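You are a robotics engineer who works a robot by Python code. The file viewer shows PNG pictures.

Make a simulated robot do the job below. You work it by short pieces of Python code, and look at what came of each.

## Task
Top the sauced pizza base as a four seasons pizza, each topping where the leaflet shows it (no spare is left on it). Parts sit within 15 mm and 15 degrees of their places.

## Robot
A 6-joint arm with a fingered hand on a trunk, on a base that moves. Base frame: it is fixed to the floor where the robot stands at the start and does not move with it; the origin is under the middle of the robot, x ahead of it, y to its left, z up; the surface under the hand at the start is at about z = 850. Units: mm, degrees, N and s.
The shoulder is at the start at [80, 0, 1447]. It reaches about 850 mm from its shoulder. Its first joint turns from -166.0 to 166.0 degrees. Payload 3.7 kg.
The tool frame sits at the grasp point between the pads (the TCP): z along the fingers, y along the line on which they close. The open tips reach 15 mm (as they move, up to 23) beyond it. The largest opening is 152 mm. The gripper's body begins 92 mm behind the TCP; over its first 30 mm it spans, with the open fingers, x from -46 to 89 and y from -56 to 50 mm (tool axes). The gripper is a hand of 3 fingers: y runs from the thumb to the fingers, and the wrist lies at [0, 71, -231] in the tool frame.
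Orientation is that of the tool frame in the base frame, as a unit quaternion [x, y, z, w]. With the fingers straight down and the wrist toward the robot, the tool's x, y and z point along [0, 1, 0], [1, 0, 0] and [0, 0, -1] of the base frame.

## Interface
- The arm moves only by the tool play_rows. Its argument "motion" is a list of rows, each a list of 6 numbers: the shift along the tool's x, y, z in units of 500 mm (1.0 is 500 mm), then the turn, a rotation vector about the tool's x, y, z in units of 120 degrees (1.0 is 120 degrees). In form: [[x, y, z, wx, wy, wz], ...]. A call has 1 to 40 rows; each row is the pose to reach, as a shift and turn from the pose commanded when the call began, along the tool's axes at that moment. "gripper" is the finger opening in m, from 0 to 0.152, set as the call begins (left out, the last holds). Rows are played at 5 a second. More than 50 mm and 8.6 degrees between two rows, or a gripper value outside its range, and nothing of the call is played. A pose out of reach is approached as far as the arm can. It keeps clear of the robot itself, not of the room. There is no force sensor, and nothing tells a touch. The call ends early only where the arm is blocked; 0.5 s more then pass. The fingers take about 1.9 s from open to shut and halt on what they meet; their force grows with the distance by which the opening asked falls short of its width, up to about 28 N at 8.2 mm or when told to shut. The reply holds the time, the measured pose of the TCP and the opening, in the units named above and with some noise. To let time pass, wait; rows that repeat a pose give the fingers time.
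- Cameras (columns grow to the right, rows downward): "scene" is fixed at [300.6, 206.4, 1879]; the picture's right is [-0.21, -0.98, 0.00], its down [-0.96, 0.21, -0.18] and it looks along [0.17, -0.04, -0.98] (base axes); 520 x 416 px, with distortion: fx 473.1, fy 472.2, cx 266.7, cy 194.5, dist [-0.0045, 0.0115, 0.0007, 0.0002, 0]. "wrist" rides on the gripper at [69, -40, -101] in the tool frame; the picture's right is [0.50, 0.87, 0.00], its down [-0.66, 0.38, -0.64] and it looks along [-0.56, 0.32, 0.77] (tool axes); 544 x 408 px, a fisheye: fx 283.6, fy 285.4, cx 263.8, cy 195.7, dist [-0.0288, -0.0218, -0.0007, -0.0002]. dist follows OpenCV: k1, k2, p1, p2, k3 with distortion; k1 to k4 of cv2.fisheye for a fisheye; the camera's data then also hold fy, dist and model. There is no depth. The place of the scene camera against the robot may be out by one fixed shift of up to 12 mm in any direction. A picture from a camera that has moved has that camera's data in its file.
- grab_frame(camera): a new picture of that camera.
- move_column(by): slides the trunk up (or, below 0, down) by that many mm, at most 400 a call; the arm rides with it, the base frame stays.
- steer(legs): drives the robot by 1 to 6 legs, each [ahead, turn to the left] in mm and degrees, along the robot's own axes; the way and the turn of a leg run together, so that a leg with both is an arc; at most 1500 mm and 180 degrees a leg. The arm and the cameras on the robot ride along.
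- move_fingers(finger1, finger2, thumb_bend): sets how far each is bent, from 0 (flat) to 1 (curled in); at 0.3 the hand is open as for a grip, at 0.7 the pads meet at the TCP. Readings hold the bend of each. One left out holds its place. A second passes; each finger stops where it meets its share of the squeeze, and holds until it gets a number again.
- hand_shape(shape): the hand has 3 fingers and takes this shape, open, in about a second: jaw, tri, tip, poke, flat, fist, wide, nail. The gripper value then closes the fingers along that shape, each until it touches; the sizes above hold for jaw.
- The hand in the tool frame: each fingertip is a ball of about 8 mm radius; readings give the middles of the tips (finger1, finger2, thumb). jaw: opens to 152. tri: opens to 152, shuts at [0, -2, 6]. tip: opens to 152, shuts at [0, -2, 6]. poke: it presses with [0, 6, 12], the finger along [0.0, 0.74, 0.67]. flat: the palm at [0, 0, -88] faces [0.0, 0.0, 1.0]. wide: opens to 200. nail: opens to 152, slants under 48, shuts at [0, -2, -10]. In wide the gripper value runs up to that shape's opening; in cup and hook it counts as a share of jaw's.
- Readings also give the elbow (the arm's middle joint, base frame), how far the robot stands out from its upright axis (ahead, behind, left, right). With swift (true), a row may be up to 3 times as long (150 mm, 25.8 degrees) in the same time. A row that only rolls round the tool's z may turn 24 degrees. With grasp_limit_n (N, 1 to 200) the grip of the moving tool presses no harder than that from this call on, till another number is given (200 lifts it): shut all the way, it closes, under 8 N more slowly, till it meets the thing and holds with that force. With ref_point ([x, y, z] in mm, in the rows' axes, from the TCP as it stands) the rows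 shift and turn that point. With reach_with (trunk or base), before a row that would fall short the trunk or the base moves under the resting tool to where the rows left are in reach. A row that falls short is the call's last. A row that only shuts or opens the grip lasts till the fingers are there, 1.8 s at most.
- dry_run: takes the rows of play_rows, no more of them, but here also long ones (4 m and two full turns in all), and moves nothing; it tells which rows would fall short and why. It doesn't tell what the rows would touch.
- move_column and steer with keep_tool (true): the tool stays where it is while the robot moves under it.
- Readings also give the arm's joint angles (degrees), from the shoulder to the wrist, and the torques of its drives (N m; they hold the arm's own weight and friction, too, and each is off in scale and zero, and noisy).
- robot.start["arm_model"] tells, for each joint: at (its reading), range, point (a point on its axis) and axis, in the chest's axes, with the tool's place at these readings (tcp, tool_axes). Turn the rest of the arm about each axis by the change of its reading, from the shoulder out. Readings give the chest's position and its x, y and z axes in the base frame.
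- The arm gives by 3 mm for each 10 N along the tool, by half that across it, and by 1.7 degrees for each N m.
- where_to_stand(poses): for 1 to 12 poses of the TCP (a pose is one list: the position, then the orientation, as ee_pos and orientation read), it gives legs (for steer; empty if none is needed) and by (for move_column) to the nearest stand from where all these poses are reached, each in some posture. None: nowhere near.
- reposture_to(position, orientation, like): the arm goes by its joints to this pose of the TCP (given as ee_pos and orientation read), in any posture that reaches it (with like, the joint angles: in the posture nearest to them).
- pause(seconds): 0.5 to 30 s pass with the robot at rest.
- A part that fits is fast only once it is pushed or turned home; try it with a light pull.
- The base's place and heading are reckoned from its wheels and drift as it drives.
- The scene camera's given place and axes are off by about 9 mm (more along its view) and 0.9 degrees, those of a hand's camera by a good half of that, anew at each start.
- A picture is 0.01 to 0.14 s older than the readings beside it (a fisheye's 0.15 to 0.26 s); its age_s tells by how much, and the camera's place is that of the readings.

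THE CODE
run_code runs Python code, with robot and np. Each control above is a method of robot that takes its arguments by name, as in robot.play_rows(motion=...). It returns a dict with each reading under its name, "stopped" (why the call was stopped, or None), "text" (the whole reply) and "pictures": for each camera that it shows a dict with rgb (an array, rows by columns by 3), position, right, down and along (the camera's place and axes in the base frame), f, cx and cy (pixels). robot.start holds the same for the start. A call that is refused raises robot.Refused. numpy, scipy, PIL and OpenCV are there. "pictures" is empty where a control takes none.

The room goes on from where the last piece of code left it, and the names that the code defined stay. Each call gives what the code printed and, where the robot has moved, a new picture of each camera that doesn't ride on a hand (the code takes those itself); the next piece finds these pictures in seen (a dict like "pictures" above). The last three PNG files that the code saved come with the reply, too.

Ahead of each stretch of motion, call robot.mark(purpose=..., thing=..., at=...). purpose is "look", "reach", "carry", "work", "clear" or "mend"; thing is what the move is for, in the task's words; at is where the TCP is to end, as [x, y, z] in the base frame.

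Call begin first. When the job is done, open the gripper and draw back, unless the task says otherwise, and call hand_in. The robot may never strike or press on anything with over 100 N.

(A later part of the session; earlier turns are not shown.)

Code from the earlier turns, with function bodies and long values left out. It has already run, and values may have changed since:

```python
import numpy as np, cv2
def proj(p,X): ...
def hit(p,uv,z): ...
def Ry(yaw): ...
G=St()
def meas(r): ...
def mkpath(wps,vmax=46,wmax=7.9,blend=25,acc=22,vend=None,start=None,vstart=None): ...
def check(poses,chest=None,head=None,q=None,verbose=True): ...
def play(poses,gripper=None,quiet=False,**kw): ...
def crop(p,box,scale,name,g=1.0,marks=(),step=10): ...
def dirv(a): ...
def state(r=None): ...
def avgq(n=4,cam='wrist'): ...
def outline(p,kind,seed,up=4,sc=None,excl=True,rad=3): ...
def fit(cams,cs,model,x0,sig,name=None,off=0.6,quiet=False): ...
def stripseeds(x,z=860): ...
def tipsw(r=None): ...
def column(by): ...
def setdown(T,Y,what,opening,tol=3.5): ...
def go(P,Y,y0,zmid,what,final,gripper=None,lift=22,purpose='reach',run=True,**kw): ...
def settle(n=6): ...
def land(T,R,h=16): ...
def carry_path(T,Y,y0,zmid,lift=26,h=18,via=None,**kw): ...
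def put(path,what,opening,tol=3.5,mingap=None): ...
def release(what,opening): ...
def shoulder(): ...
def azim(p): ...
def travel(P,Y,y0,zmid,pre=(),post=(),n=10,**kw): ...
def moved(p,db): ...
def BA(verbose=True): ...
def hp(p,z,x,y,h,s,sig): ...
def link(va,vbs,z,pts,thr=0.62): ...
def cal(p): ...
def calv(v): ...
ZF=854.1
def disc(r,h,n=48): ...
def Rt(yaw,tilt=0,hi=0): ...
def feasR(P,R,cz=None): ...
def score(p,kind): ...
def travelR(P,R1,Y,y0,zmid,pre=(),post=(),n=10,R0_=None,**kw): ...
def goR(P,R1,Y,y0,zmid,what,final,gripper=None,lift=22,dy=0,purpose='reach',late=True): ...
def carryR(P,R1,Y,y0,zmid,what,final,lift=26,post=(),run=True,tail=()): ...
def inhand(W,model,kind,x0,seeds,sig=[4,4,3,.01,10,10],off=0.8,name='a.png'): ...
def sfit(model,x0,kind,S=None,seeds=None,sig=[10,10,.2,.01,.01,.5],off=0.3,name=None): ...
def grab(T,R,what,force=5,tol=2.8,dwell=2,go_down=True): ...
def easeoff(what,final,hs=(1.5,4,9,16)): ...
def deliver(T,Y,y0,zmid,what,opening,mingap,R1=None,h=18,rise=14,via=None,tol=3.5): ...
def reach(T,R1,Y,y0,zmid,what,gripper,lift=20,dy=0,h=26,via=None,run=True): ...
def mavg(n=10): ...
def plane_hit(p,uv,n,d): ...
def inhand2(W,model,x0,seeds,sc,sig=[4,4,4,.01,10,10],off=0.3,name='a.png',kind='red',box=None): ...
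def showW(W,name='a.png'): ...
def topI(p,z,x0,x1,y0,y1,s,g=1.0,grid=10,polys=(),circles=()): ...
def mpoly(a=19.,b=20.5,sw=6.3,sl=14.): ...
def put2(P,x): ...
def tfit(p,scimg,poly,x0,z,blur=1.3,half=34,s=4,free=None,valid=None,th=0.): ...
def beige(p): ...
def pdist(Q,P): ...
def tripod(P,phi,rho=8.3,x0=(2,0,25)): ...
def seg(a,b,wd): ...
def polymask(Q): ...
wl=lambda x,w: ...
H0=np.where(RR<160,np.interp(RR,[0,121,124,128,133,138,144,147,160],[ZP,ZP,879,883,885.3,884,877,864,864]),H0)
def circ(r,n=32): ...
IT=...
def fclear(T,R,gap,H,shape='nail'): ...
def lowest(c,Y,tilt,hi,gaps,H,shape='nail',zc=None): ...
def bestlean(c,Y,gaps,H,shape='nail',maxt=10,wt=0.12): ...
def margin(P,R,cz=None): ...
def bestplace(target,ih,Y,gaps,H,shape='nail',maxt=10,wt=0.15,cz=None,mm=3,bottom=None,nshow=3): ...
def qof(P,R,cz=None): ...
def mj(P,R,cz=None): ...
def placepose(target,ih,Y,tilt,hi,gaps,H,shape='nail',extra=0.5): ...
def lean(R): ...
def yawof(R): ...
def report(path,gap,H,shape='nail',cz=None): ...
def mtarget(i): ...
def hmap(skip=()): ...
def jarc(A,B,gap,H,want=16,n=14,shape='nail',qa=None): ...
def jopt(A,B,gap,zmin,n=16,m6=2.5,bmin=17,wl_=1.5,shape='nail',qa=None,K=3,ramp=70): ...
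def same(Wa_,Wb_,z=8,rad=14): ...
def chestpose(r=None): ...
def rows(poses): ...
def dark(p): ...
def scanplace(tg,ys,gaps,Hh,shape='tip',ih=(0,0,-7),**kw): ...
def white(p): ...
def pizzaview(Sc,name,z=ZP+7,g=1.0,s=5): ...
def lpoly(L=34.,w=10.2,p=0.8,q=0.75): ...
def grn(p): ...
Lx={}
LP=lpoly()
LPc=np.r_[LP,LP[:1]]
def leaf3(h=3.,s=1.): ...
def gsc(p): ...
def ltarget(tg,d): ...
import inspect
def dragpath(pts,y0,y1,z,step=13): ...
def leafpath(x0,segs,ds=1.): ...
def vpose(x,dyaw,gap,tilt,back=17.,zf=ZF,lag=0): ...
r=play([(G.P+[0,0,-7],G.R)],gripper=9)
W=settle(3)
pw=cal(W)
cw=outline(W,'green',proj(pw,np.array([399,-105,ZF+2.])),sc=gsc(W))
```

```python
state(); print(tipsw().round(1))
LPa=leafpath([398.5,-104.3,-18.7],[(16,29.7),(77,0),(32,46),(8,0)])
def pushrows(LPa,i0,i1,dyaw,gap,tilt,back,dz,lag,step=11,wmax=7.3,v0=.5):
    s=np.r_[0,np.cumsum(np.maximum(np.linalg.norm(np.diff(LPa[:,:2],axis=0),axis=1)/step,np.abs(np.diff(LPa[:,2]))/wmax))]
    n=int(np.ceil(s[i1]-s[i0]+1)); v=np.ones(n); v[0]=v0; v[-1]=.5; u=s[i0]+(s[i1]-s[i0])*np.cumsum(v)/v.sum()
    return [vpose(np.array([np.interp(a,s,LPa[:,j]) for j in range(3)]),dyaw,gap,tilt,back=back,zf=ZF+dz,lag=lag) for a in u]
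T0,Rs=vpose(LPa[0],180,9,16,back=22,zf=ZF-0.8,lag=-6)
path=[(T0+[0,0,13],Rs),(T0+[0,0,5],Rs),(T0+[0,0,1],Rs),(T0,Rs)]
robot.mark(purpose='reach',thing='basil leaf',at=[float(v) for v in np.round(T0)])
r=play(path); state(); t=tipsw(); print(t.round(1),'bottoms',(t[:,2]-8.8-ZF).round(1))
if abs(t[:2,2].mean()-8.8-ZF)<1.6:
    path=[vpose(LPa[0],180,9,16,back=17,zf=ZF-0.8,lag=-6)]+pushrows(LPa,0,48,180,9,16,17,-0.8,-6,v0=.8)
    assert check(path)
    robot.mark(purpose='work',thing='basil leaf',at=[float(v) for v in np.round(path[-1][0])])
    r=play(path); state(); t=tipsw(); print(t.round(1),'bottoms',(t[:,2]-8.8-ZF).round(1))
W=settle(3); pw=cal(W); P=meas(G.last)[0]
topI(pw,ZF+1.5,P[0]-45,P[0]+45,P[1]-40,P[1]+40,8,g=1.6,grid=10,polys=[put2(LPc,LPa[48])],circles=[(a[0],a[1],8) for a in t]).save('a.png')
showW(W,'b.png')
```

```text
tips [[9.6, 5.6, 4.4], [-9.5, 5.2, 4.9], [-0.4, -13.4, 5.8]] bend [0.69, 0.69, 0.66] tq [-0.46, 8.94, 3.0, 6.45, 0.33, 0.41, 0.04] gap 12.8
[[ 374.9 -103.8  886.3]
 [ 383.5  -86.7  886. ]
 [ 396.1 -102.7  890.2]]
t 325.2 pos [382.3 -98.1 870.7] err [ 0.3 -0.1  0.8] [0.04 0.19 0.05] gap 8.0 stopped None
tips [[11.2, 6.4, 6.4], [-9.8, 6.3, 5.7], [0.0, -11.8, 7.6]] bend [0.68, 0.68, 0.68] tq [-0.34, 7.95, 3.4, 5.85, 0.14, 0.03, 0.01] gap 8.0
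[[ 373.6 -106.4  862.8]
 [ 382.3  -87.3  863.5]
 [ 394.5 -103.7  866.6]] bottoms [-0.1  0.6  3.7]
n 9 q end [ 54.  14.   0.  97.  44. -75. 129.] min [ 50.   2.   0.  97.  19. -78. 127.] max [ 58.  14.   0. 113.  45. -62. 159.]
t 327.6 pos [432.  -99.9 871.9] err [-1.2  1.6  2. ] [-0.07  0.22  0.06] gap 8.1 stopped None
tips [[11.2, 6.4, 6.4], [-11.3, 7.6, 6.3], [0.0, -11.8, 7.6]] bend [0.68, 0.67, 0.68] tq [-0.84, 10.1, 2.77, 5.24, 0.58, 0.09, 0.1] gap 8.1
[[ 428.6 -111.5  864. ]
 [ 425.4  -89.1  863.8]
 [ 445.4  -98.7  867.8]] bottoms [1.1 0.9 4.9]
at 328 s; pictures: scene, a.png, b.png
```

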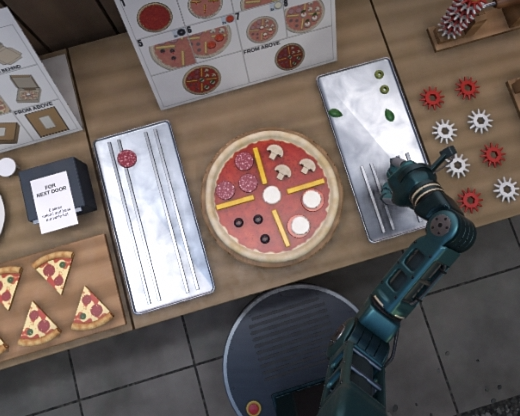

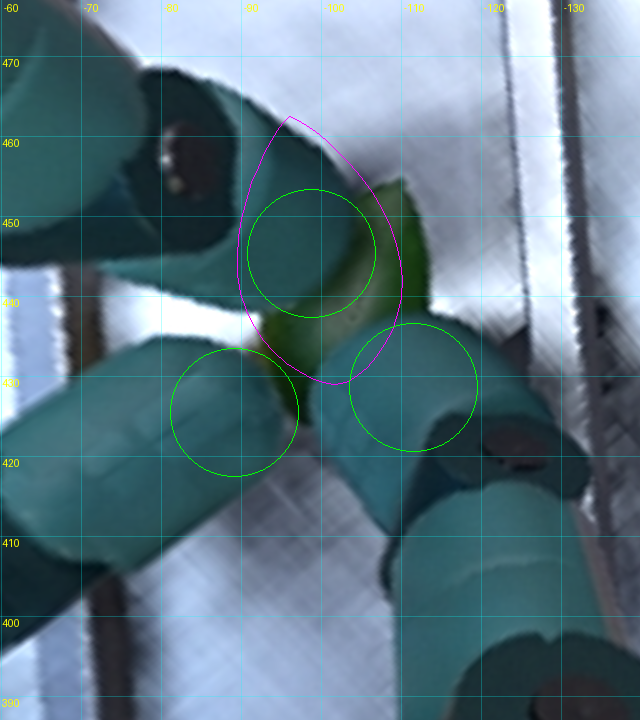

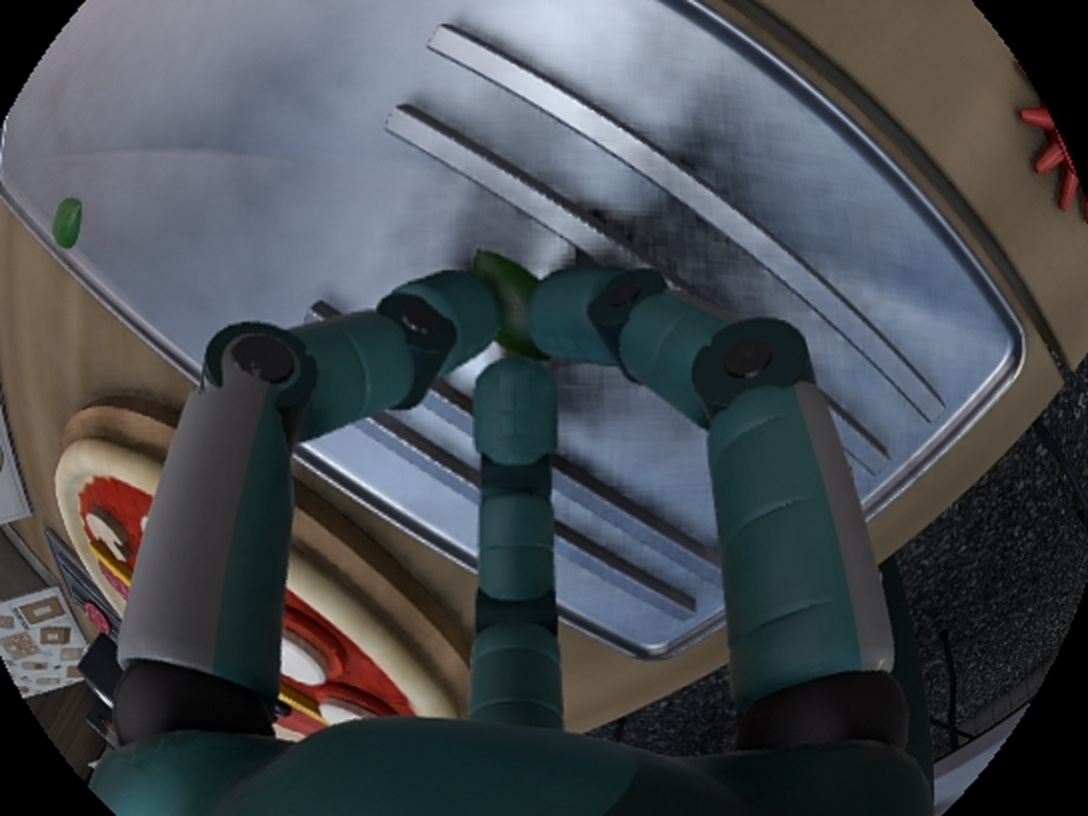

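```python
p0=G.P.copy(); R=G.R.copy(); d=np.array([90,7,0.]); v=np.array([.5,.9,1,1,1,1,1,.9,.5]); u=np.cumsum(v)/v.sum()
path=[(p0+a*d+[0,0,-0.6],R) for a in u]; assert check(path)
robot.mark(purpose='work',thing='basil leaf',at=[float(v) for v in np.round(path[-1][0])])
r=play(path); state(); t=tipsw(); print(t.round(1),'bottoms',(t[:,2]-8.8-ZF).round(1))
W=avgq(2); W=avgq(3); pw=cal(W); P=meas(G.last)[0]
topI(pw,ZF+1.5,P[0]-45,P[0]+45,P[1]-40,P[1]+40,8,g=1.6,grid=10,circles=[(a[0],a[1],8) for a in t]).save('a.png')
showW(W,'b.png')
```

```text
n 9 q end [ 44.  24.   0.  81.  40. -65. 132.] min [ 44.  15.   0.  81.  40. -74. 129.] max [ 53.  24.   0.  96.  43. -65. 132.]
t 330.3 pos [522.1 -94.  872.3] err [-1.1  0.5  3. ] [0.01 0.3  0.08] gap 7.0 stopped None
tips [[10.8, 5.8, 7.1], [-11.8, 7.5, 6.7], [0.0, -11.8, 7.6]] bend [0.67, 0.67, 0.68] tq [-0.66, 12.09, 2.93, 4.97, 0.53, 0.18, -0.04] gap 7.0
[[ 519.4 -105.1  863.9]
 [ 515.7  -82.7  863.8]
 [ 535.5  -92.8  868.2]] bottoms [1.  0.9 5.3]
at 331 s; pictures: scene, a.png, b.png
```

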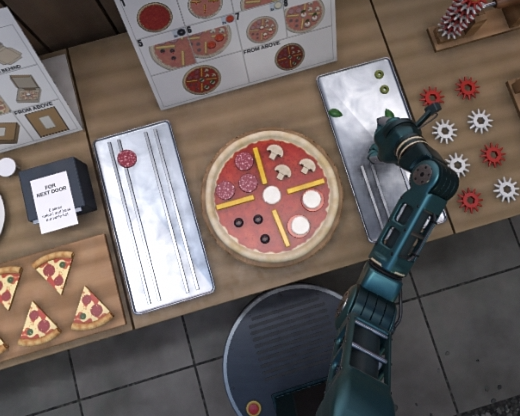

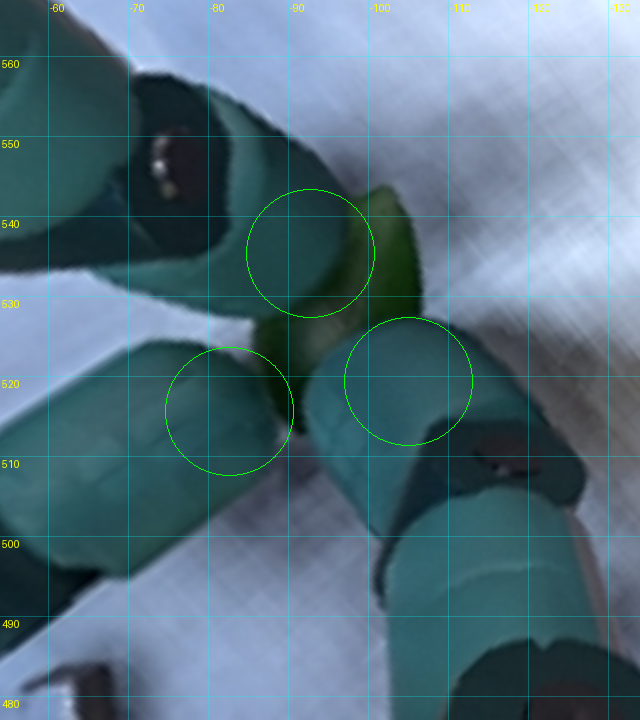

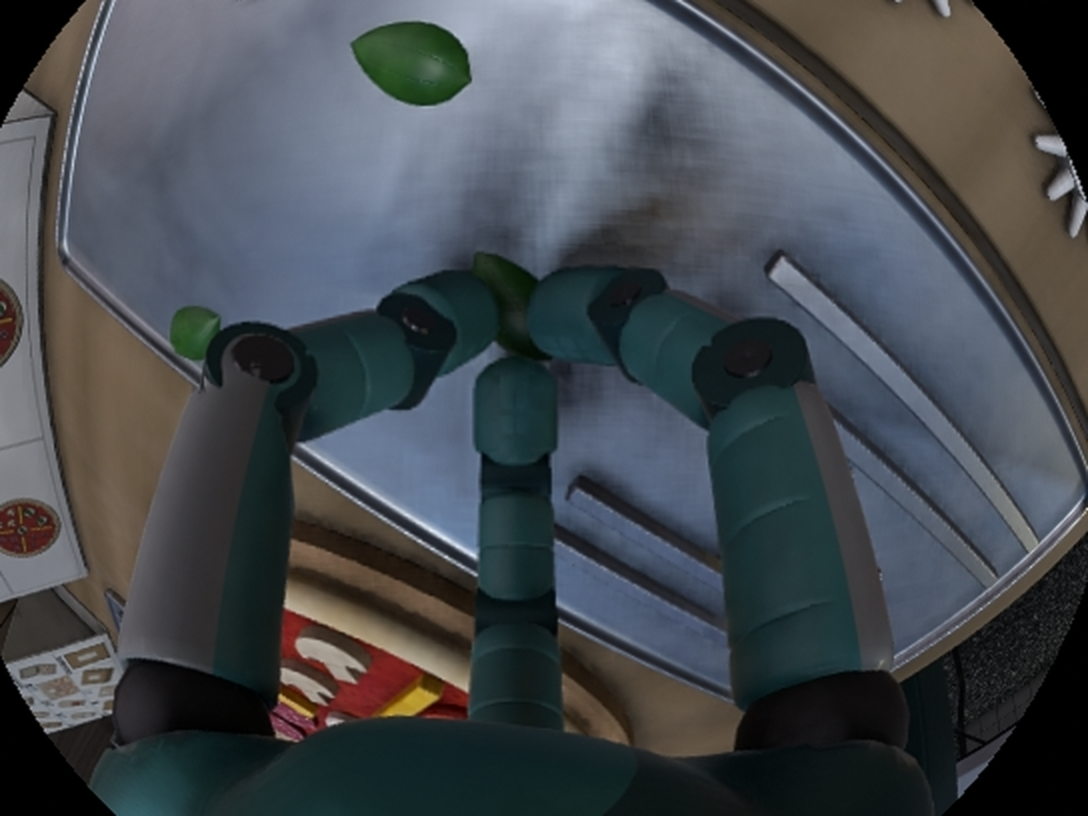

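```python
S=avgq(4,'scene'); Sc=cal(S)
xa,cc=tfit(Sc,np.clip(score(S,'green'),-0.05,0.05),LP,[615,-12,-115],ZF+4); print('LA scene',xa.round(1),cc)
cw=outline(W,'green',proj(pw,np.array([586,-131,ZF+2.])),sc=gsc(W))
xb=fit([pw],[cw],leaf3,[586,-131,ZF+1,12,0,0,3,1],[4,4,.5,15,1,1,1.5,.02],None,off=.2)
Lx['LC']=np.array([528,-96,-25.]); IT['LC']=(LP,Lx['LC'],ZF+5)
H=hmap()
x=np.array([614,-12.5,-114.]); T,R=vpose(x,60,4,16,back=24,zf=ZF+5.5+13)
print(T,yawof(R),feasR(T,R),feasR(T-[0,0,18],R))
p0=G.P.copy()
path=mkpath([(p0+[-3,0,18],G.R),(T+[0,0,6],R),(T,R)],blend=12,vstart=12,acc=18,vend=10)
print(check(path)); report(path,7,H,'tip')
print([(y,round(H0[620-250,y+220]-ZF,1)) for y in range(-8,20,1)])
```

```text
LA scene [ 615.3  -11.7 -114.9] 0.9562778734334909
fit [ 5.848e+02 -1.324e+02  8.550e+02  1.340e+01  5.000e-01  1.000e-01
  3.000e+00  1.000e+00] med res 0.17 n 191
[622.51308208   6.62069541 888.83413546] -174.0  14(J7)  14(J7)
n 7 q end [ 17.  46.   0.  51.  -1. -63. 158.] min [ 17.  24.   0.  51.  -1. -68. 134.] max [ 44.  46.   0.  84.  39. -63. 158.]
True
[522. -94. 880.] yaw -175 lean 16 J6  48 b70 clear 4
[535. -80. 888.] yaw -175 lean 13 J6  47 b71 clear 13
[560. -55. 890.] yaw -175 lean  9 J6  47 b67 clear 20
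[586. -29. 892.] yaw -174 lean  9 J6  47 b59 clear 21
[606. -10. 894.] yaw -174 lean 12 J6  48 b50 clear 18
[618.   3. 894.] yaw -174 lean 15 J6  50 b42 clear 18
[623.   7. 889.] yaw -174 lean 16 J6  52 b38 clear 13
[(-8, np.float64(0.0)), (-7, np.float64(0.0)), (-6, np.float64(0.0)), (-5, np.float64(0.0)), (-4, np.float64(0.0)), (-3, np.float64(0.0)), (-2, np.float64(0.0)), (-1, np.float64(0.0)), (0, np.float64(0.0)), (1, np.float64(0.0)), (2, np.float64(5.5)), (3, np.float64(5.5)), (4, np.float64(5.5)), (5, np.float64(5.5)), (6, np.float64(5.5)), (7, np.float64(5.5)), (8, np.float64(5.5)), (9, np.float64(0.0)), (10, np.float64(0.0)), (11, np.float64(0.0)), (12, np.float64(0.0)), (13, np.float64(0.0)), (14, np.float64(0.0)), (15, np.float64(0.0)), (16, np.float64(0.0)), (17, np.float64(0.0)), (18, np.float64(0.0)), (19, np.float64(0.0))]
at 331 s; pictures: none, as the robot has not moved
```

```python
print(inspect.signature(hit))
for uv in [(338,62),(160,108),(335,0),(250,85)]:
    print(uv,[np.round(hit(Sc,np.array(uv,float),z)).tolist() for z in (850,950,1050)])
# hand hull
pts=np.array([[x_,y_,z_] for x_ in (-46,89) for y_ in (-56,50) for z_ in (-92,-122)]+[[69,-40,-101],[0,71,-231]],float)
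print((T-[0,0,13]+pts@R.T).round())
crop(S,(230,0,430,140),5,'a.png',1.2)
```

```text
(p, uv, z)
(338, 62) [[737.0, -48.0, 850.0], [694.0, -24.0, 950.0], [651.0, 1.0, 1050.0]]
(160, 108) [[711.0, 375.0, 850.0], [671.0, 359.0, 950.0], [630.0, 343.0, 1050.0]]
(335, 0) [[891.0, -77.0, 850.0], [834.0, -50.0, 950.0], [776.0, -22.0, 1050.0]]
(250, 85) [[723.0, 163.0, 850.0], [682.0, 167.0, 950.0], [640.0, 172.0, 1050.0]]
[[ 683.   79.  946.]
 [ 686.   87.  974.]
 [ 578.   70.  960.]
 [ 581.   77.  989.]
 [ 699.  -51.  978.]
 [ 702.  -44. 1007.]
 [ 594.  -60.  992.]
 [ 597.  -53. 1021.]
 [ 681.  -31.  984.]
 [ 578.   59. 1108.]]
at 331 s; pictures: a.png
```

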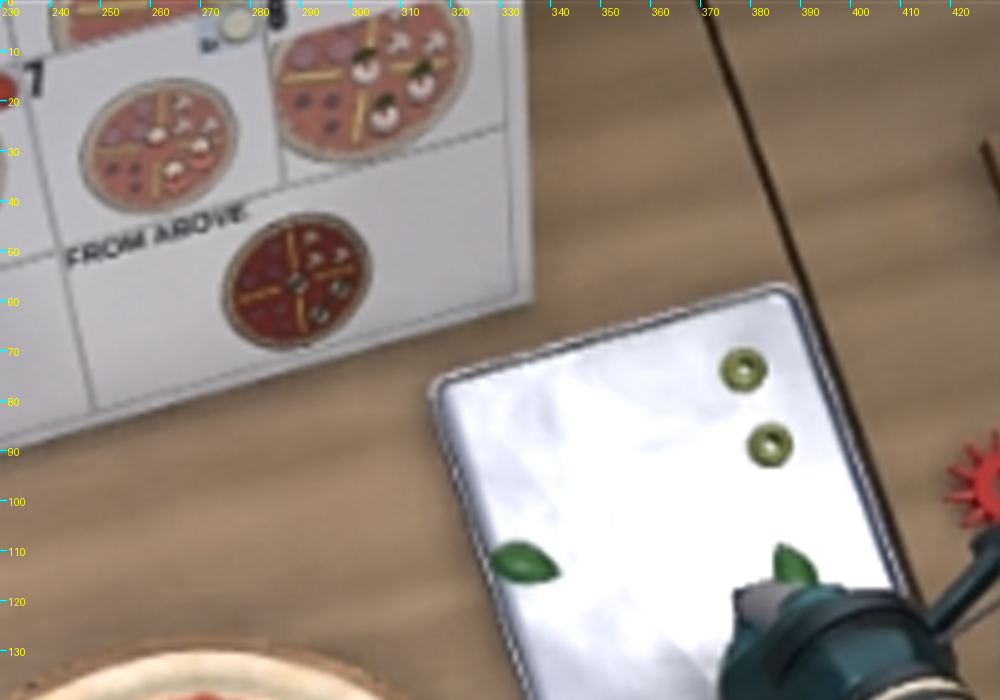

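```python
robot.mark(purpose='mend',thing='basil leaf',at=[float(v) for v in np.round(T)])
r=play(path,gripper=4); state()
W=settle(4); pw=cal(W); t=tipsw(); print(t.round(1)); showW(W,'a.png')
topI(pw,ZF+4,580,660,-50,30,9,g=1.5,grid=10,polys=[put2(LPc,np.array([614,-12.5,-114.]))],circles=[(a[0],a[1],8) for a in t]).save('b.png')
S=avgq(4,'scene'); Sc=cal(S)
xc,cc=tfit(Sc,np.clip(score(S,'green'),-0.05,0.05),LP,[528,-96,-25],ZF+2); print('LC scene',xc.round(1),cc)
topI(Sc,ZF,340,720,-190,30,2.2,g=1.0,grid=20).save('c.png')
```

```text
t 332.6 pos [621.1   6.9 888.4] err [-1.4  0.3 -0.4] [-0.3   0.13  0.06] gap 5.5 stopped None
tips [[9.2, 4.5, 5.3], [-9.0, 4.2, 6.3], [-0.5, -10.4, 6.3]] bend [0.69, 0.69, 0.69] tq [-0.26, 18.02, 2.84, 6.15, 0.1, 0.22, 0.0] gap 5.5
[[617.5  -3.4 885.7]
 [615.5  13.9 880.3]
 [630.9   7.  880.3]]
LC scene [530.3 -94.5 -21.7] 0.9333884190929739
at 333 s; pictures: scene, a.png, b.png, c.png
```

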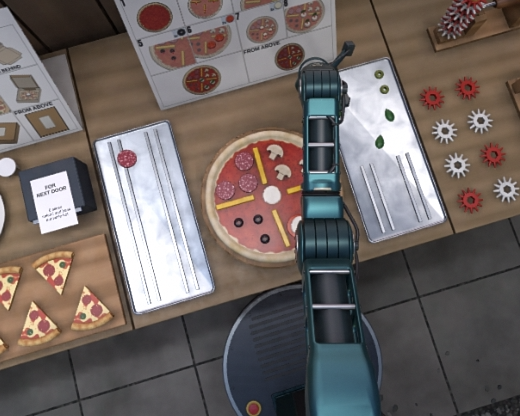

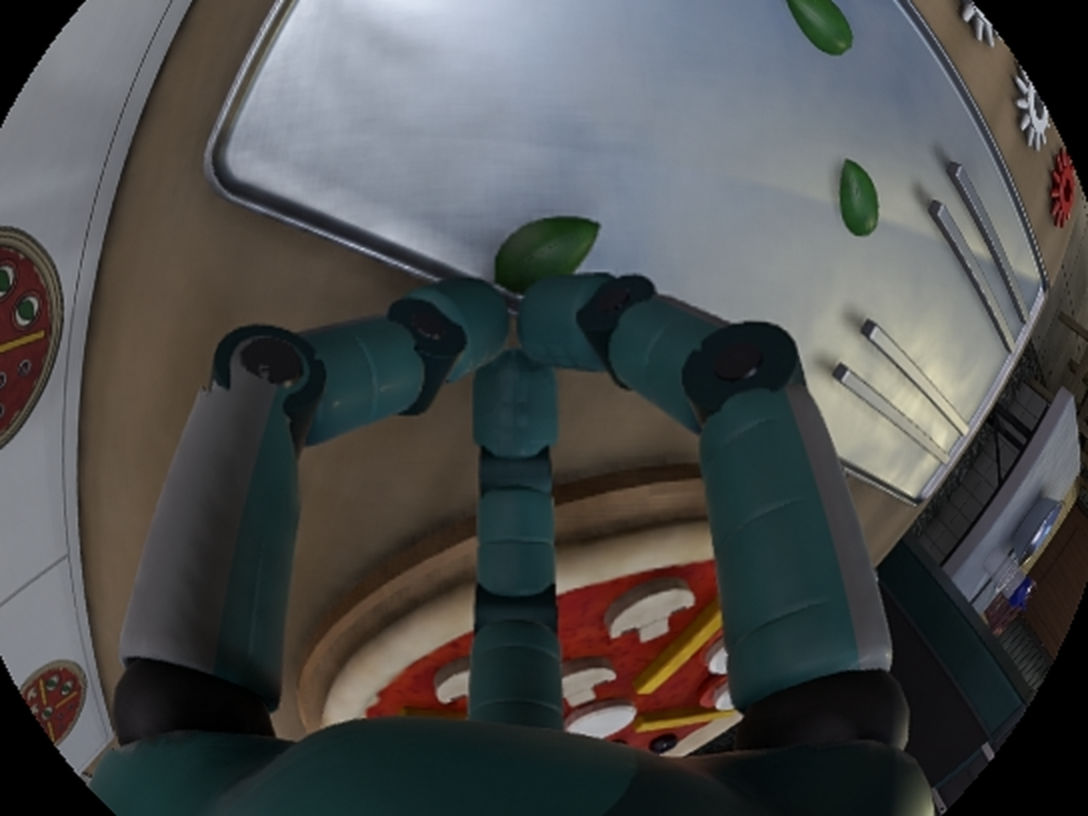

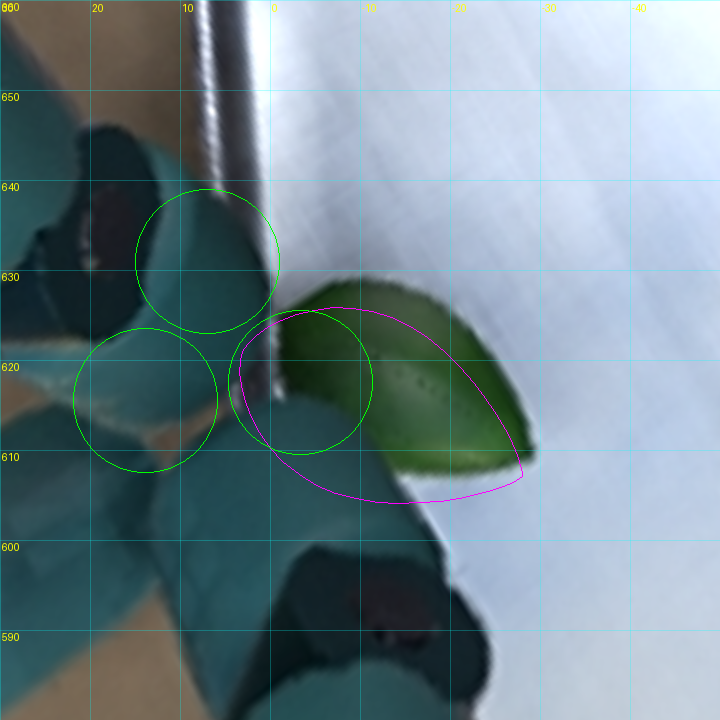

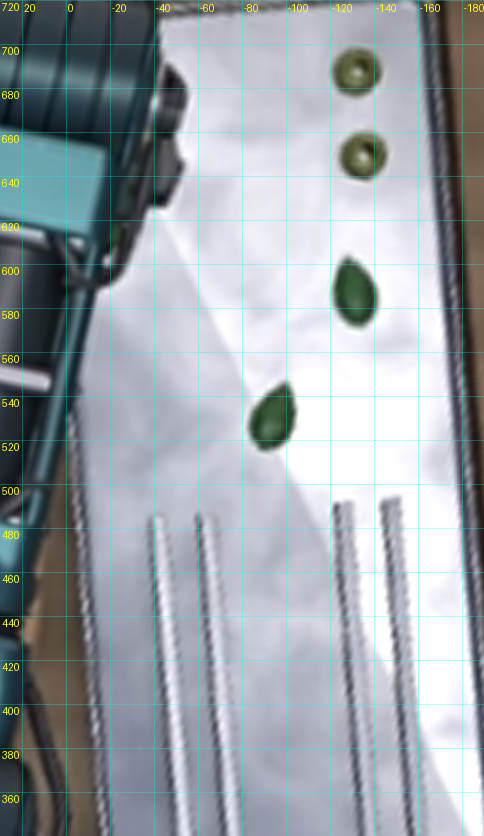

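```python
cw=outline(W,'green',proj(pw,np.array([617,-15,ZF+3.])),sc=gsc(W))
xw=fit([pw],[cw],leaf3,[615,-13,ZF+1,-115,0,0,3,1],[4,4,.5,15,1,1,1.5,.02],'a.png',off=.2)
xw2=fit([pw],[cw],leaf3,[615,-13,ZF+2,-115,0,0,3,1],[4,4,2,15,10,10,.3,.005],None,off=.2)
crop(W,(170,90,330,170),7,'b.png',1.6)
topI(pw,ZF+0.,580,690,-50,30,8,g=1.5,grid=10,polys=[put2(LPc,xw[[0,1,3]])]).save('c.png')
```

```text
fit [ 6.156e+02 -1.480e+01  8.550e+02 -1.187e+02  1.000e-01  1.000e-01
  3.000e+00  1.000e+00] med res 0.19 n 120
fit [ 615.3  -14.9  854.5 -123.5    7.4    4.2    3.     1. ] med res 0.23 n 120
at 333 s; pictures: a.png, b.png, c.png
```

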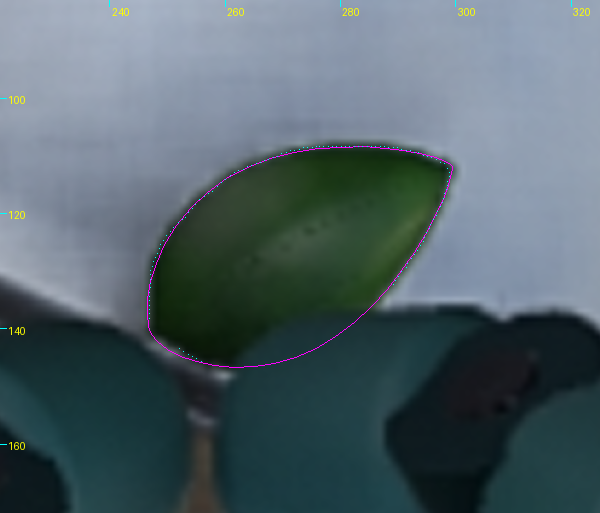

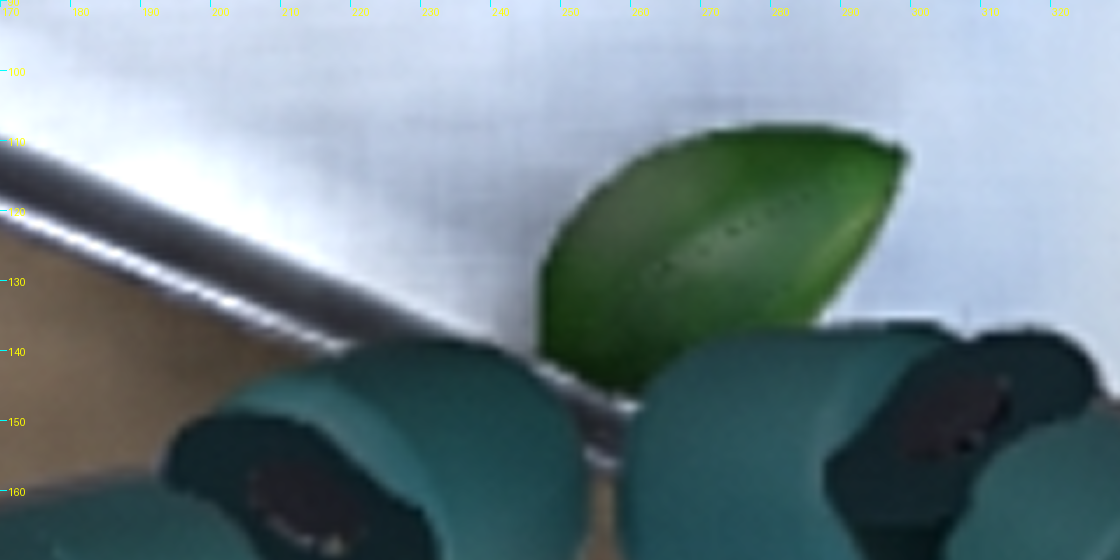

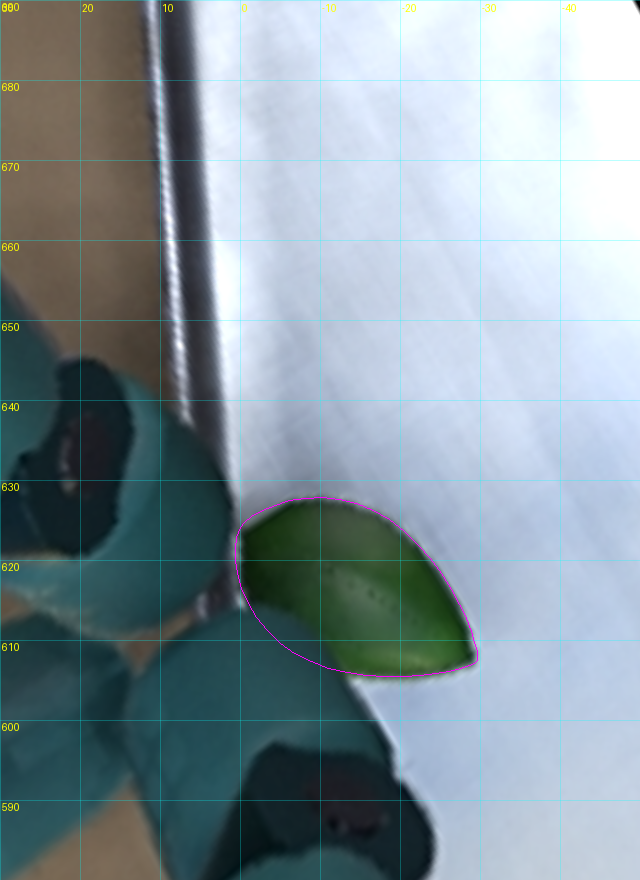

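```python
R=G.R.copy(); tp=np.array([-9.0,4.2,6.3]); c=np.array([620.2,-5.9,ZF+8.8+3.7]); T=c-R@tp; print(T)
path=[(T+[0,4,10],R),(T+[0,0,5],R),(T+[0,0,1],R),(T+[0,0,-2.2],R)]
robot.mark(purpose='reach',thing='basil leaf',at=[float(v) for v in np.round(T)])
r=play(path); state(); t=tipsw(); print(t.round(1),'bottoms',(t[:,2]-8.8-ZF).round(1))
W=avgq(2); W=avgq(3); pw=cal(W)
topI(pw,ZF+1.5,580,660,-50,30,9,g=1.5,grid=10,polys=[put2(LPc,xw[[0,1,3]])],circles=[(a[0],a[1],8) for a in t]).save('a.png')
```

```text
[626.11377246 -12.6237776  874.22549081]
t 334.3 pos [624.8 -12.9 874.7] err [-1.3 -0.3  2.7] [-0.22  0.05  0.07] gap 5.5 stopped None
tips [[9.2, 4.5, 5.3], [-8.5, 4.7, 6.0], [-0.5, -10.4, 6.3]] bend [0.69, 0.69, 0.69] tq [-0.18, 17.27, 3.24, 6.07, -0.03, 0.01, -0.1] gap 5.5
[[620.9 -23.5 872.5]
 [618.5  -6.7 867.5]
 [634.3 -13.1 867.1]] bottoms [9.6 4.6 4.2]
at 334 s; pictures: scene, a.png
```

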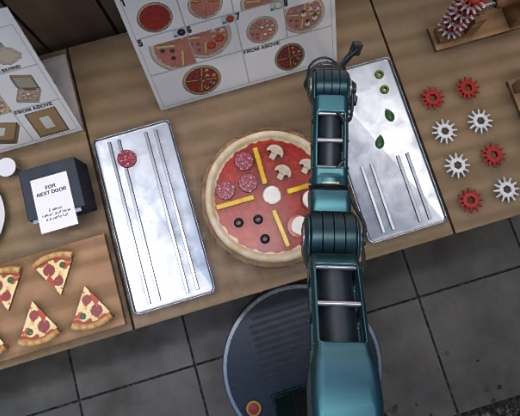

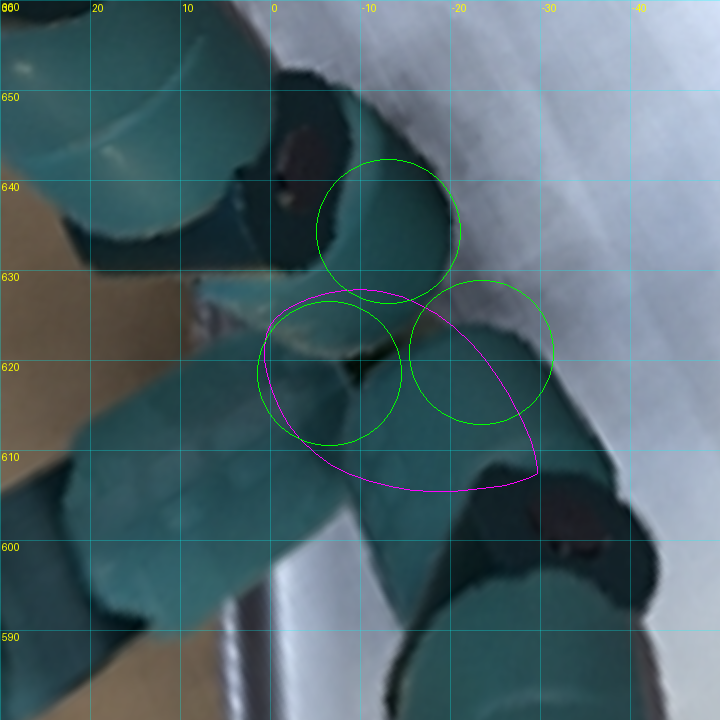

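```python
p0=G.P.copy(); d=np.r_[52*dirv(-120)[:2],0]; v=np.array([.35,.7,1,1,1,1,.8,.45]); u=np.cumsum(v)/v.sum()
path=[(p0+a*d+[0,0,-0.8],R) for a in u]; assert check(path)
robot.mark(purpose='work',thing='basil leaf',at=[float(v) for v in np.round(path[-1][0])])
r=play(path); state(); t=tipsw(); print(t.round(1),'bottoms',(t[:,2]-8.8-ZF).round(1))
W=avgq(2); W=avgq(3); pw=cal(W); showW(W,'b.png')
topI(pw,ZF+1.5,550,650,-100,10,7,g=1.5,grid=10,circles=[(a[0],a[1],8) for a in t]).save('a.png')
```

```text
n 8 q end [ 24.  45.   0.  50.   3. -61. 149.] min [ 19.  45.   0.  43.  -0. -61. 149.] max [ 24.  48.   0.  50.   3. -57. 155.]
t 336.4 pos [601.  -56.9 875.1] err [0.9 0.8 3.9] [-0.21 -0.11  0.09] gap 5.3 stopped None
tips [[9.2, 4.5, 5.3], [-8.5, 4.7, 6.0], [-0.5, -10.4, 6.3]] bend [0.69, 0.7, 0.69] tq [0.61, 15.75, 3.25, 4.23, -0.16, -0.29, -0.03] gap 5.3
[[597.1 -67.5 872.9]
 [594.7 -50.7 867.9]
 [610.5 -57.1 867.5]] bottoms [10.   5.   4.6]
at 336 s; pictures: scene, b.png, a.png
```

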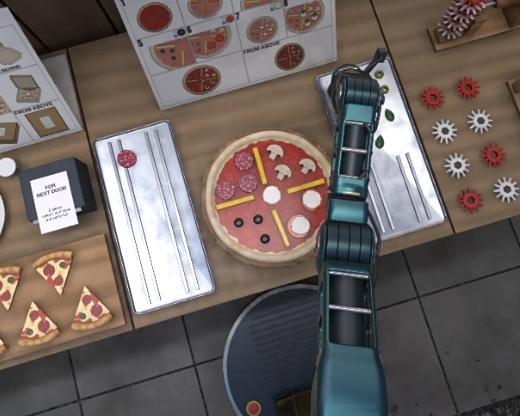

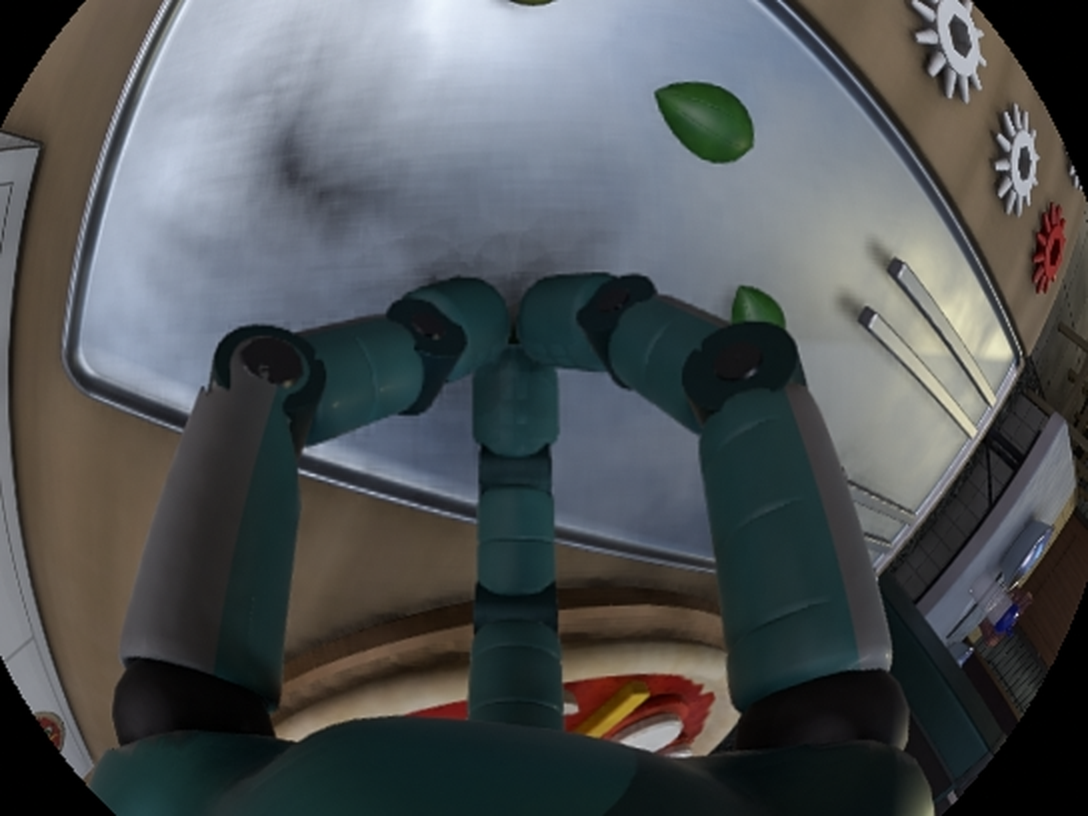

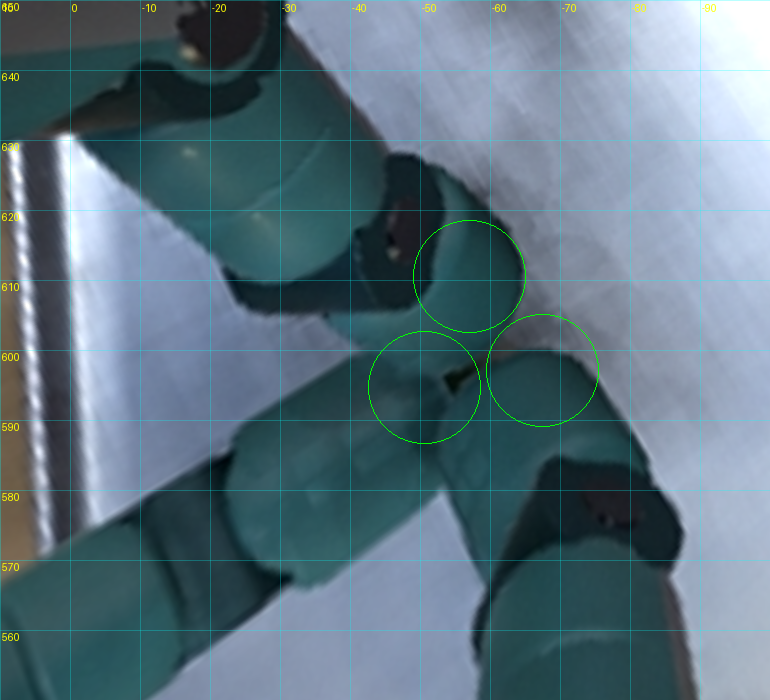

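```python
Lx['LC']=np.array([528.8,-95.5,-22.]); Y=-137
c=put2(np.array([[-5.3,0.]]),Lx['LC'])[0]; T=np.r_[c,ZF+37]; p0=G.P.copy()
path=mkpath([(p0+[0,0,20],G.R),(T,Ry(Y))],blend=12,vstart=10,acc=18,vend=10); assert check(path)
robot.mark(purpose='reach',thing='basil leaf',at=[float(v) for v in np.round(np.r_[c,ZF])])
r=play(path)
r=robot.hand_shape(shape='nail'); G.last=r; state()
W=avgq(4); pw=cal(W); showW(W,'a.png')
cw=outline(W,'green',proj(pw,np.r_[Lx['LC'][:2],ZF+2.]),sc=gsc(W))
xc=fit([pw],[cw],leaf3,[*Lx['LC'][:2],ZF+1,-22,0,0,3,1],[4,4,.5,15,1,1,1.5,.02],'b.png',off=.2)
cw=outline(W,'green',proj(pw,np.array([591,-59,ZF+2.])),sc=gsc(W))
xa=fit([pw],[cw],leaf3,[591,-59,ZF+1,-119,0,0,3,1],[4,4,.5,25,1,1,1.5,.02],'c.png',off=.2)
```

```text
n 9 q end [ 42.  42.   0.  60.  39. -92. 106.] min [ 24.  40.   0.  52.   3. -92. 106.] max [ 42.  45.   0.  64.  39. -63. 150.]
t 338.6 pos [523.8 -92.3 891.3] err [-0.1  1.2  0.2] [0.15 0.06 0.08] gap 5.3 stopped None
tips [[68.8, 40.1, 8.2], [-67.6, 39.4, 7.7], [0.0, -81.5, 6.4]] bend [0.32, 0.33, 0.33] tq [-0.15, 17.14, 3.0, 5.84, 0.69, -0.23, 0.08] gap 139.8
fit [528.7 -95.4 855.1 -20.5  -0.   -0.    3.    1. ] med res 0.11 n 15
fit [ 5.880e+02 -5.710e+01  8.550e+02 -1.186e+02 -3.000e-01  1.000e-01
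  3.000e+00  1.000e+00] med res 0.13 n 173
at 340 s; pictures: scene, a.png, b.png, c.png
```

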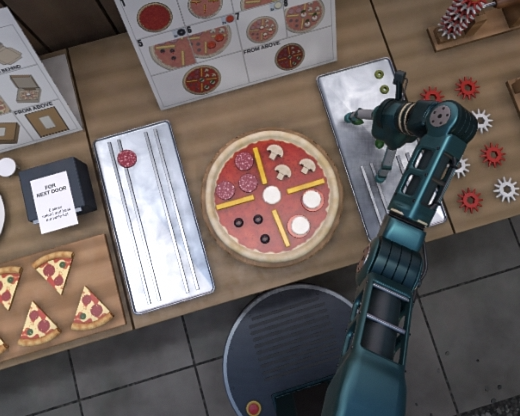

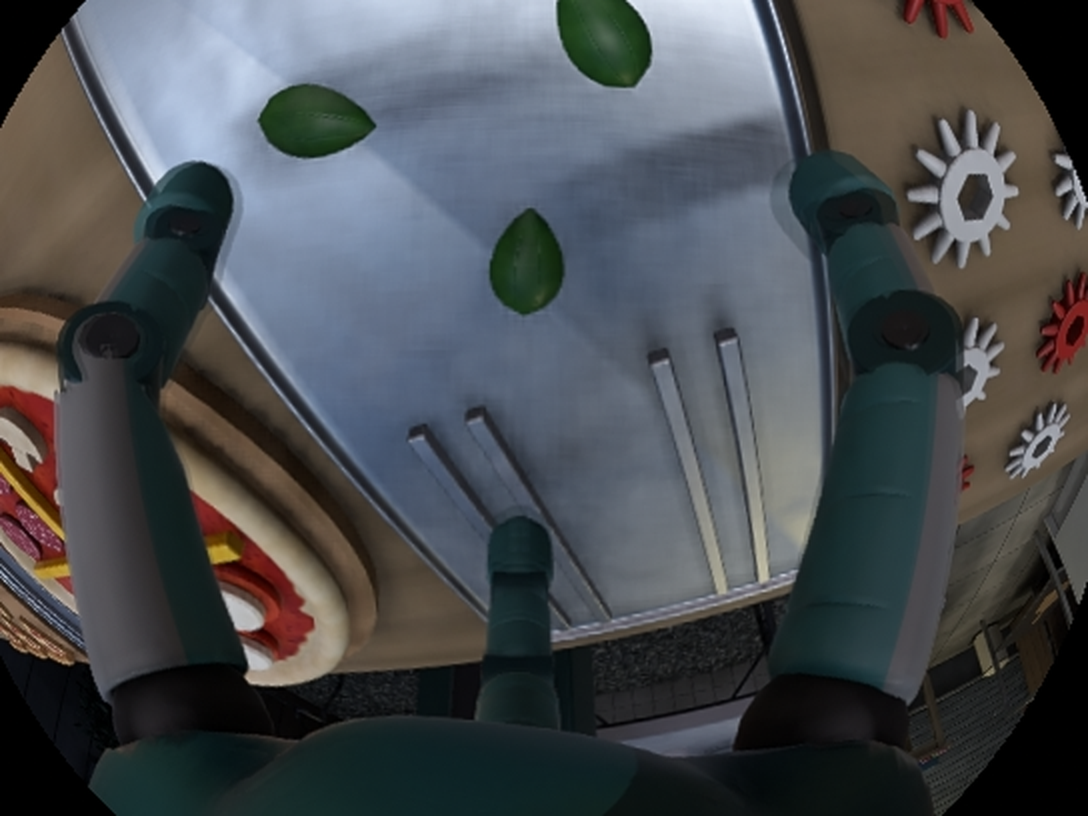

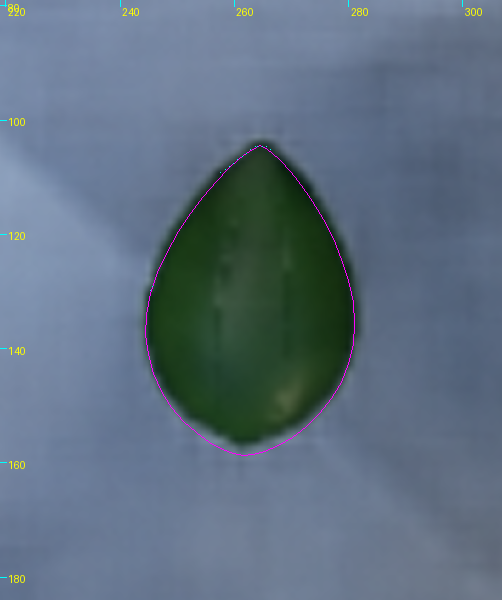

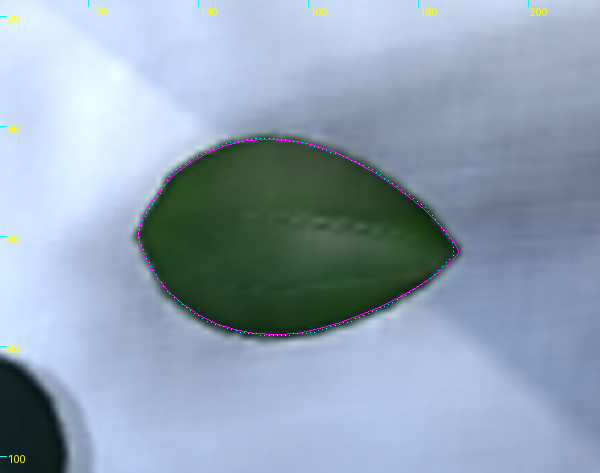

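```python
cw=outline(W,'green',proj(pw,np.r_[Lx['LC'][:2],ZF+2.]),sc=gsc(W),excl=False)
xc=fit([pw],[cw],leaf3,[*Lx['LC'][:2],ZF+1,-22,0,0,3,1],[4,4,.5,15,1,1,1.5,.02],'b.png',off=.2)
Lx['LC']=xc[[0,1,3]]; Lx['LA']=xa[[0,1,3]]; Lx['LB']=xb[[0,1,3]]
for k in ('LA','LB','LC'): IT[k]=(LP,Lx[k],ZF+5)
for ph in (-10,-5,0,5,10,32,88):
    for rho in (4,6.5):
        x,C_,N_,mu,co=tripod(LP,ph,rho=rho,x0=(-1,0,18)); print(ph,rho,x.round(1),C_.round(1).tolist(),round(mu,2))
H=hmap(('LC',))
x=tripod(LP,4,rho=5.5,x0=(-1,0,18))[0]; Y=Lx['LC'][2]-116; c=put2(x[None,:2],Lx['LC'])[0]; print(Y,c,fclear(np.r_[c,ZF-1.7],Ry(Y),31,H))
```

```text
fit [ 5.296e+02 -9.570e+01  8.550e+02 -2.090e+01 -5.000e-01 -0.000e+00
  3.000e+00  1.000e+00] med res 0.19 n 160
-10 4 [-4.8  0.8 15.6] [[3.9, 9.0], [-0.0, -10.0], [-16.4, 2.1]] 0.02
-10 6.5 [-4.7  0.8 18.2] [[4.7, 8.7], [0.6, -9.9], [-16.6, 1.7]] 0.02
-5 4 [-5.2  0.4 15.6] [[2.8, 9.4], [0.8, -9.8], [-16.8, 1.0]] 0.06
-5 6.5 [-5.1  0.4 18.2] [[3.5, 9.2], [1.2, -9.8], [-16.8, 1.0]] 0.06
0 4 [-5.3 -0.  15.7] [[1.5, 9.7], [1.5, -9.7], [-17.0, 0.0]] 0.02
0 6.5 [-5.3  0.  18.2] [[2.2, 9.5], [2.2, -9.5], [-17.0, 0.0]] 0.02
5 4 [-5.2 -0.4 15.6] [[0.8, 9.8], [2.8, -9.4], [-16.8, -1.0]] 0.06
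5 6.5 [-5.1 -0.4 18.2] [[1.2, 9.8], [3.5, -9.2], [-16.8, -1.0]] 0.06
10 4 [-4.8 -0.8 15.6] [[-0.0, 10.0], [3.9, -9.0], [-16.4, -2.1]] 0.02
10 6.5 [-4.7 -0.8 18.2] [[0.6, 9.9], [4.7, -8.7], [-16.6, -1.7]] 0.02
32 4 [-1.3 -1.7 15.8] [[-2.0, 10.1], [10.5, -5.8], [-12.3, -6.9]] 0.14
32 6.5 [-1.2 -1.8 18.5] [[-2.0, 10.1], [11.6, -5.1], [-12.9, -6.5]] 0.14
88 4 [-1.3  1.7 15.8] [[-12.3, 6.9], [10.5, 5.8], [-2.0, -10.1]] 0.14
88 6.5 [-1.2  1.8 18.5] [[-12.9, 6.5], [11.6, 5.1], [-2.0, -10.1]] 0.14
-136.88744377481015 [524.63179572 -94.20848689] (array([0.00061939, 0.00982537, 0.0039523 ]), array([[ 529.96311726, -117.09575432,  862.6       ],
       [ 502.14517993,  -87.38191306,  862.6       ],
       [ 541.78708997,  -78.14779328,  862.6       ]]))
at 340 s; pictures: b.png
```

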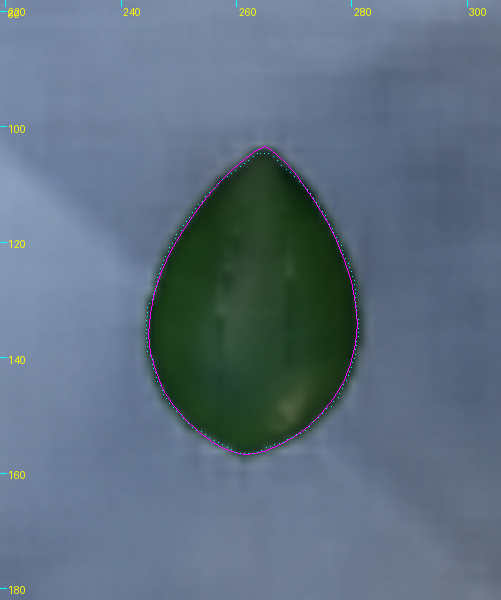

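```python
for l in G.log:
    if 280<l[0]<302: print(l[0],l[3].round(1),l[5],np.linalg.norm(np.array(l[5])[:,:2],axis=1).round(1))
R=Ry(Y); p0=G.P.copy(); T=np.r_[c,ZF+12]
u=np.array([.03,.07,.12,.18,.25,.35,.5,.72,.9,1.])
path=[(p0+a*(T-p0),R) for a in u]
robot.mark(purpose='reach',thing='basil leaf',at=[float(v) for v in np.round(np.r_[c,ZF-2])])
r=play(path,gripper=31,grasp_limit_n=200); state(); t=tipsw(); print(t.round(1))
W=avgq(2); W=avgq(3); pw=cal(W)
cw=outline(W,'green',proj(pw,np.r_[Lx['LC'][:2],ZF+2.]),sc=gsc(W),excl=False)
xc=fit([pw],[cw],leaf3,[*Lx['LC'][:2],ZF+1,-22,0,0,3,1],[4,4,.5,15,1,1,1.5,.02],'b.png',off=.2)
topI(pw,ZF+1.5,490,570,-135,-55,8,g=1.5,grid=10,polys=[put2(LPc,Lx['LC'])],circles=[(a[0],a[1],8) for a in t]).save('a.png')
```

```text
281.8 [ 363.8 -124.   867.2] [[21.6, 12.5, -10.4], [-22.1, 13.5, -9.8], [-0.6, -26.3, -10.6]] [25.  25.9 26.3]
283.4 [ 366.4 -123.4  856.9] [[21.6, 12.5, -10.4], [-22.1, 13.5, -9.8], [-0.6, -26.3, -10.6]] [25.  25.9 26.3]
285.3 [ 366.6 -123.5  857.4] [[8.9, 5.1, -13.9], [-9.5, 5.6, -11.9], [-0.2, -15.3, -9.8]] [10.3 11.  15.3]
286.6 [ 366.5 -123.4  879.6] [[6.7, 4.0, -8.9], [-6.5, 4.5, -8.5], [-0.1, -10.0, -8.6]] [ 7.8  7.9 10. ]
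287.7 [ 366.5 -123.5  870. ] [[22.3, 12.4, -9.7], [-24.3, 14.3, -9.3], [-0.2, -27.6, -8.8]] [25.5 28.2 27.6]
289.9 [526.6 -94.6 866.5] [[21.3, 12.2, -9.9], [-21.2, 12.3, -10.2], [-0.5, -23.7, -9.6]] [24.5 24.5 23.7]
291.3 [531.3 -95.8 851.4] [[21.3, 12.2, -9.9], [-21.2, 12.3, -10.2], [-0.5, -23.7, -9.6]] [24.5 24.5 23.7]
292.2 [531.2 -94.7 852.8] [[15.7, 8.9, -9.8], [-13.3, 8.5, -10.5], [0.2, -17.0, -9.8]] [18.  15.8 17. ]
293.8 [531.  -95.7 876.7] [[14.8, 9.4, -10.9], [-11.5, 7.0, -11.9], [0.2, -17.0, -9.8]] [17.5 13.5 17. ]
300.5 [378.6 120.  890.9] [[5.4, 4.1, -9.8], [-7.1, 4.1, -8.7], [-0.1, -8.1, -8.7]] [6.8 8.2 8.1]
t 342.2 pos [524.2 -94.7 867. ] err [-0.4 -0.5  0.9] [ 0.2   0.16 -0.14] gap 30.4 stopped None
tips [[15.8, 9.0, -12.9], [-15.8, 9.1, -13.3], [-0.2, -25.6, -10.3]] bend [0.72, 0.72, 0.52] tq [0.03, 17.5, 3.31, 6.33, 0.74, -0.27, 0.09] gap 30.4
[[ 528.4 -112.4  879.8]
 [ 506.8  -89.4  880.4]
 [ 542.8  -77.1  877.3]]
fit [ 5.296e+02 -9.540e+01  8.550e+02 -2.040e+01 -6.000e-01 -0.000e+00
  3.000e+00  1.000e+00] med res 0.15 n 180
at 342 s; pictures: scene, b.png, a.png
```

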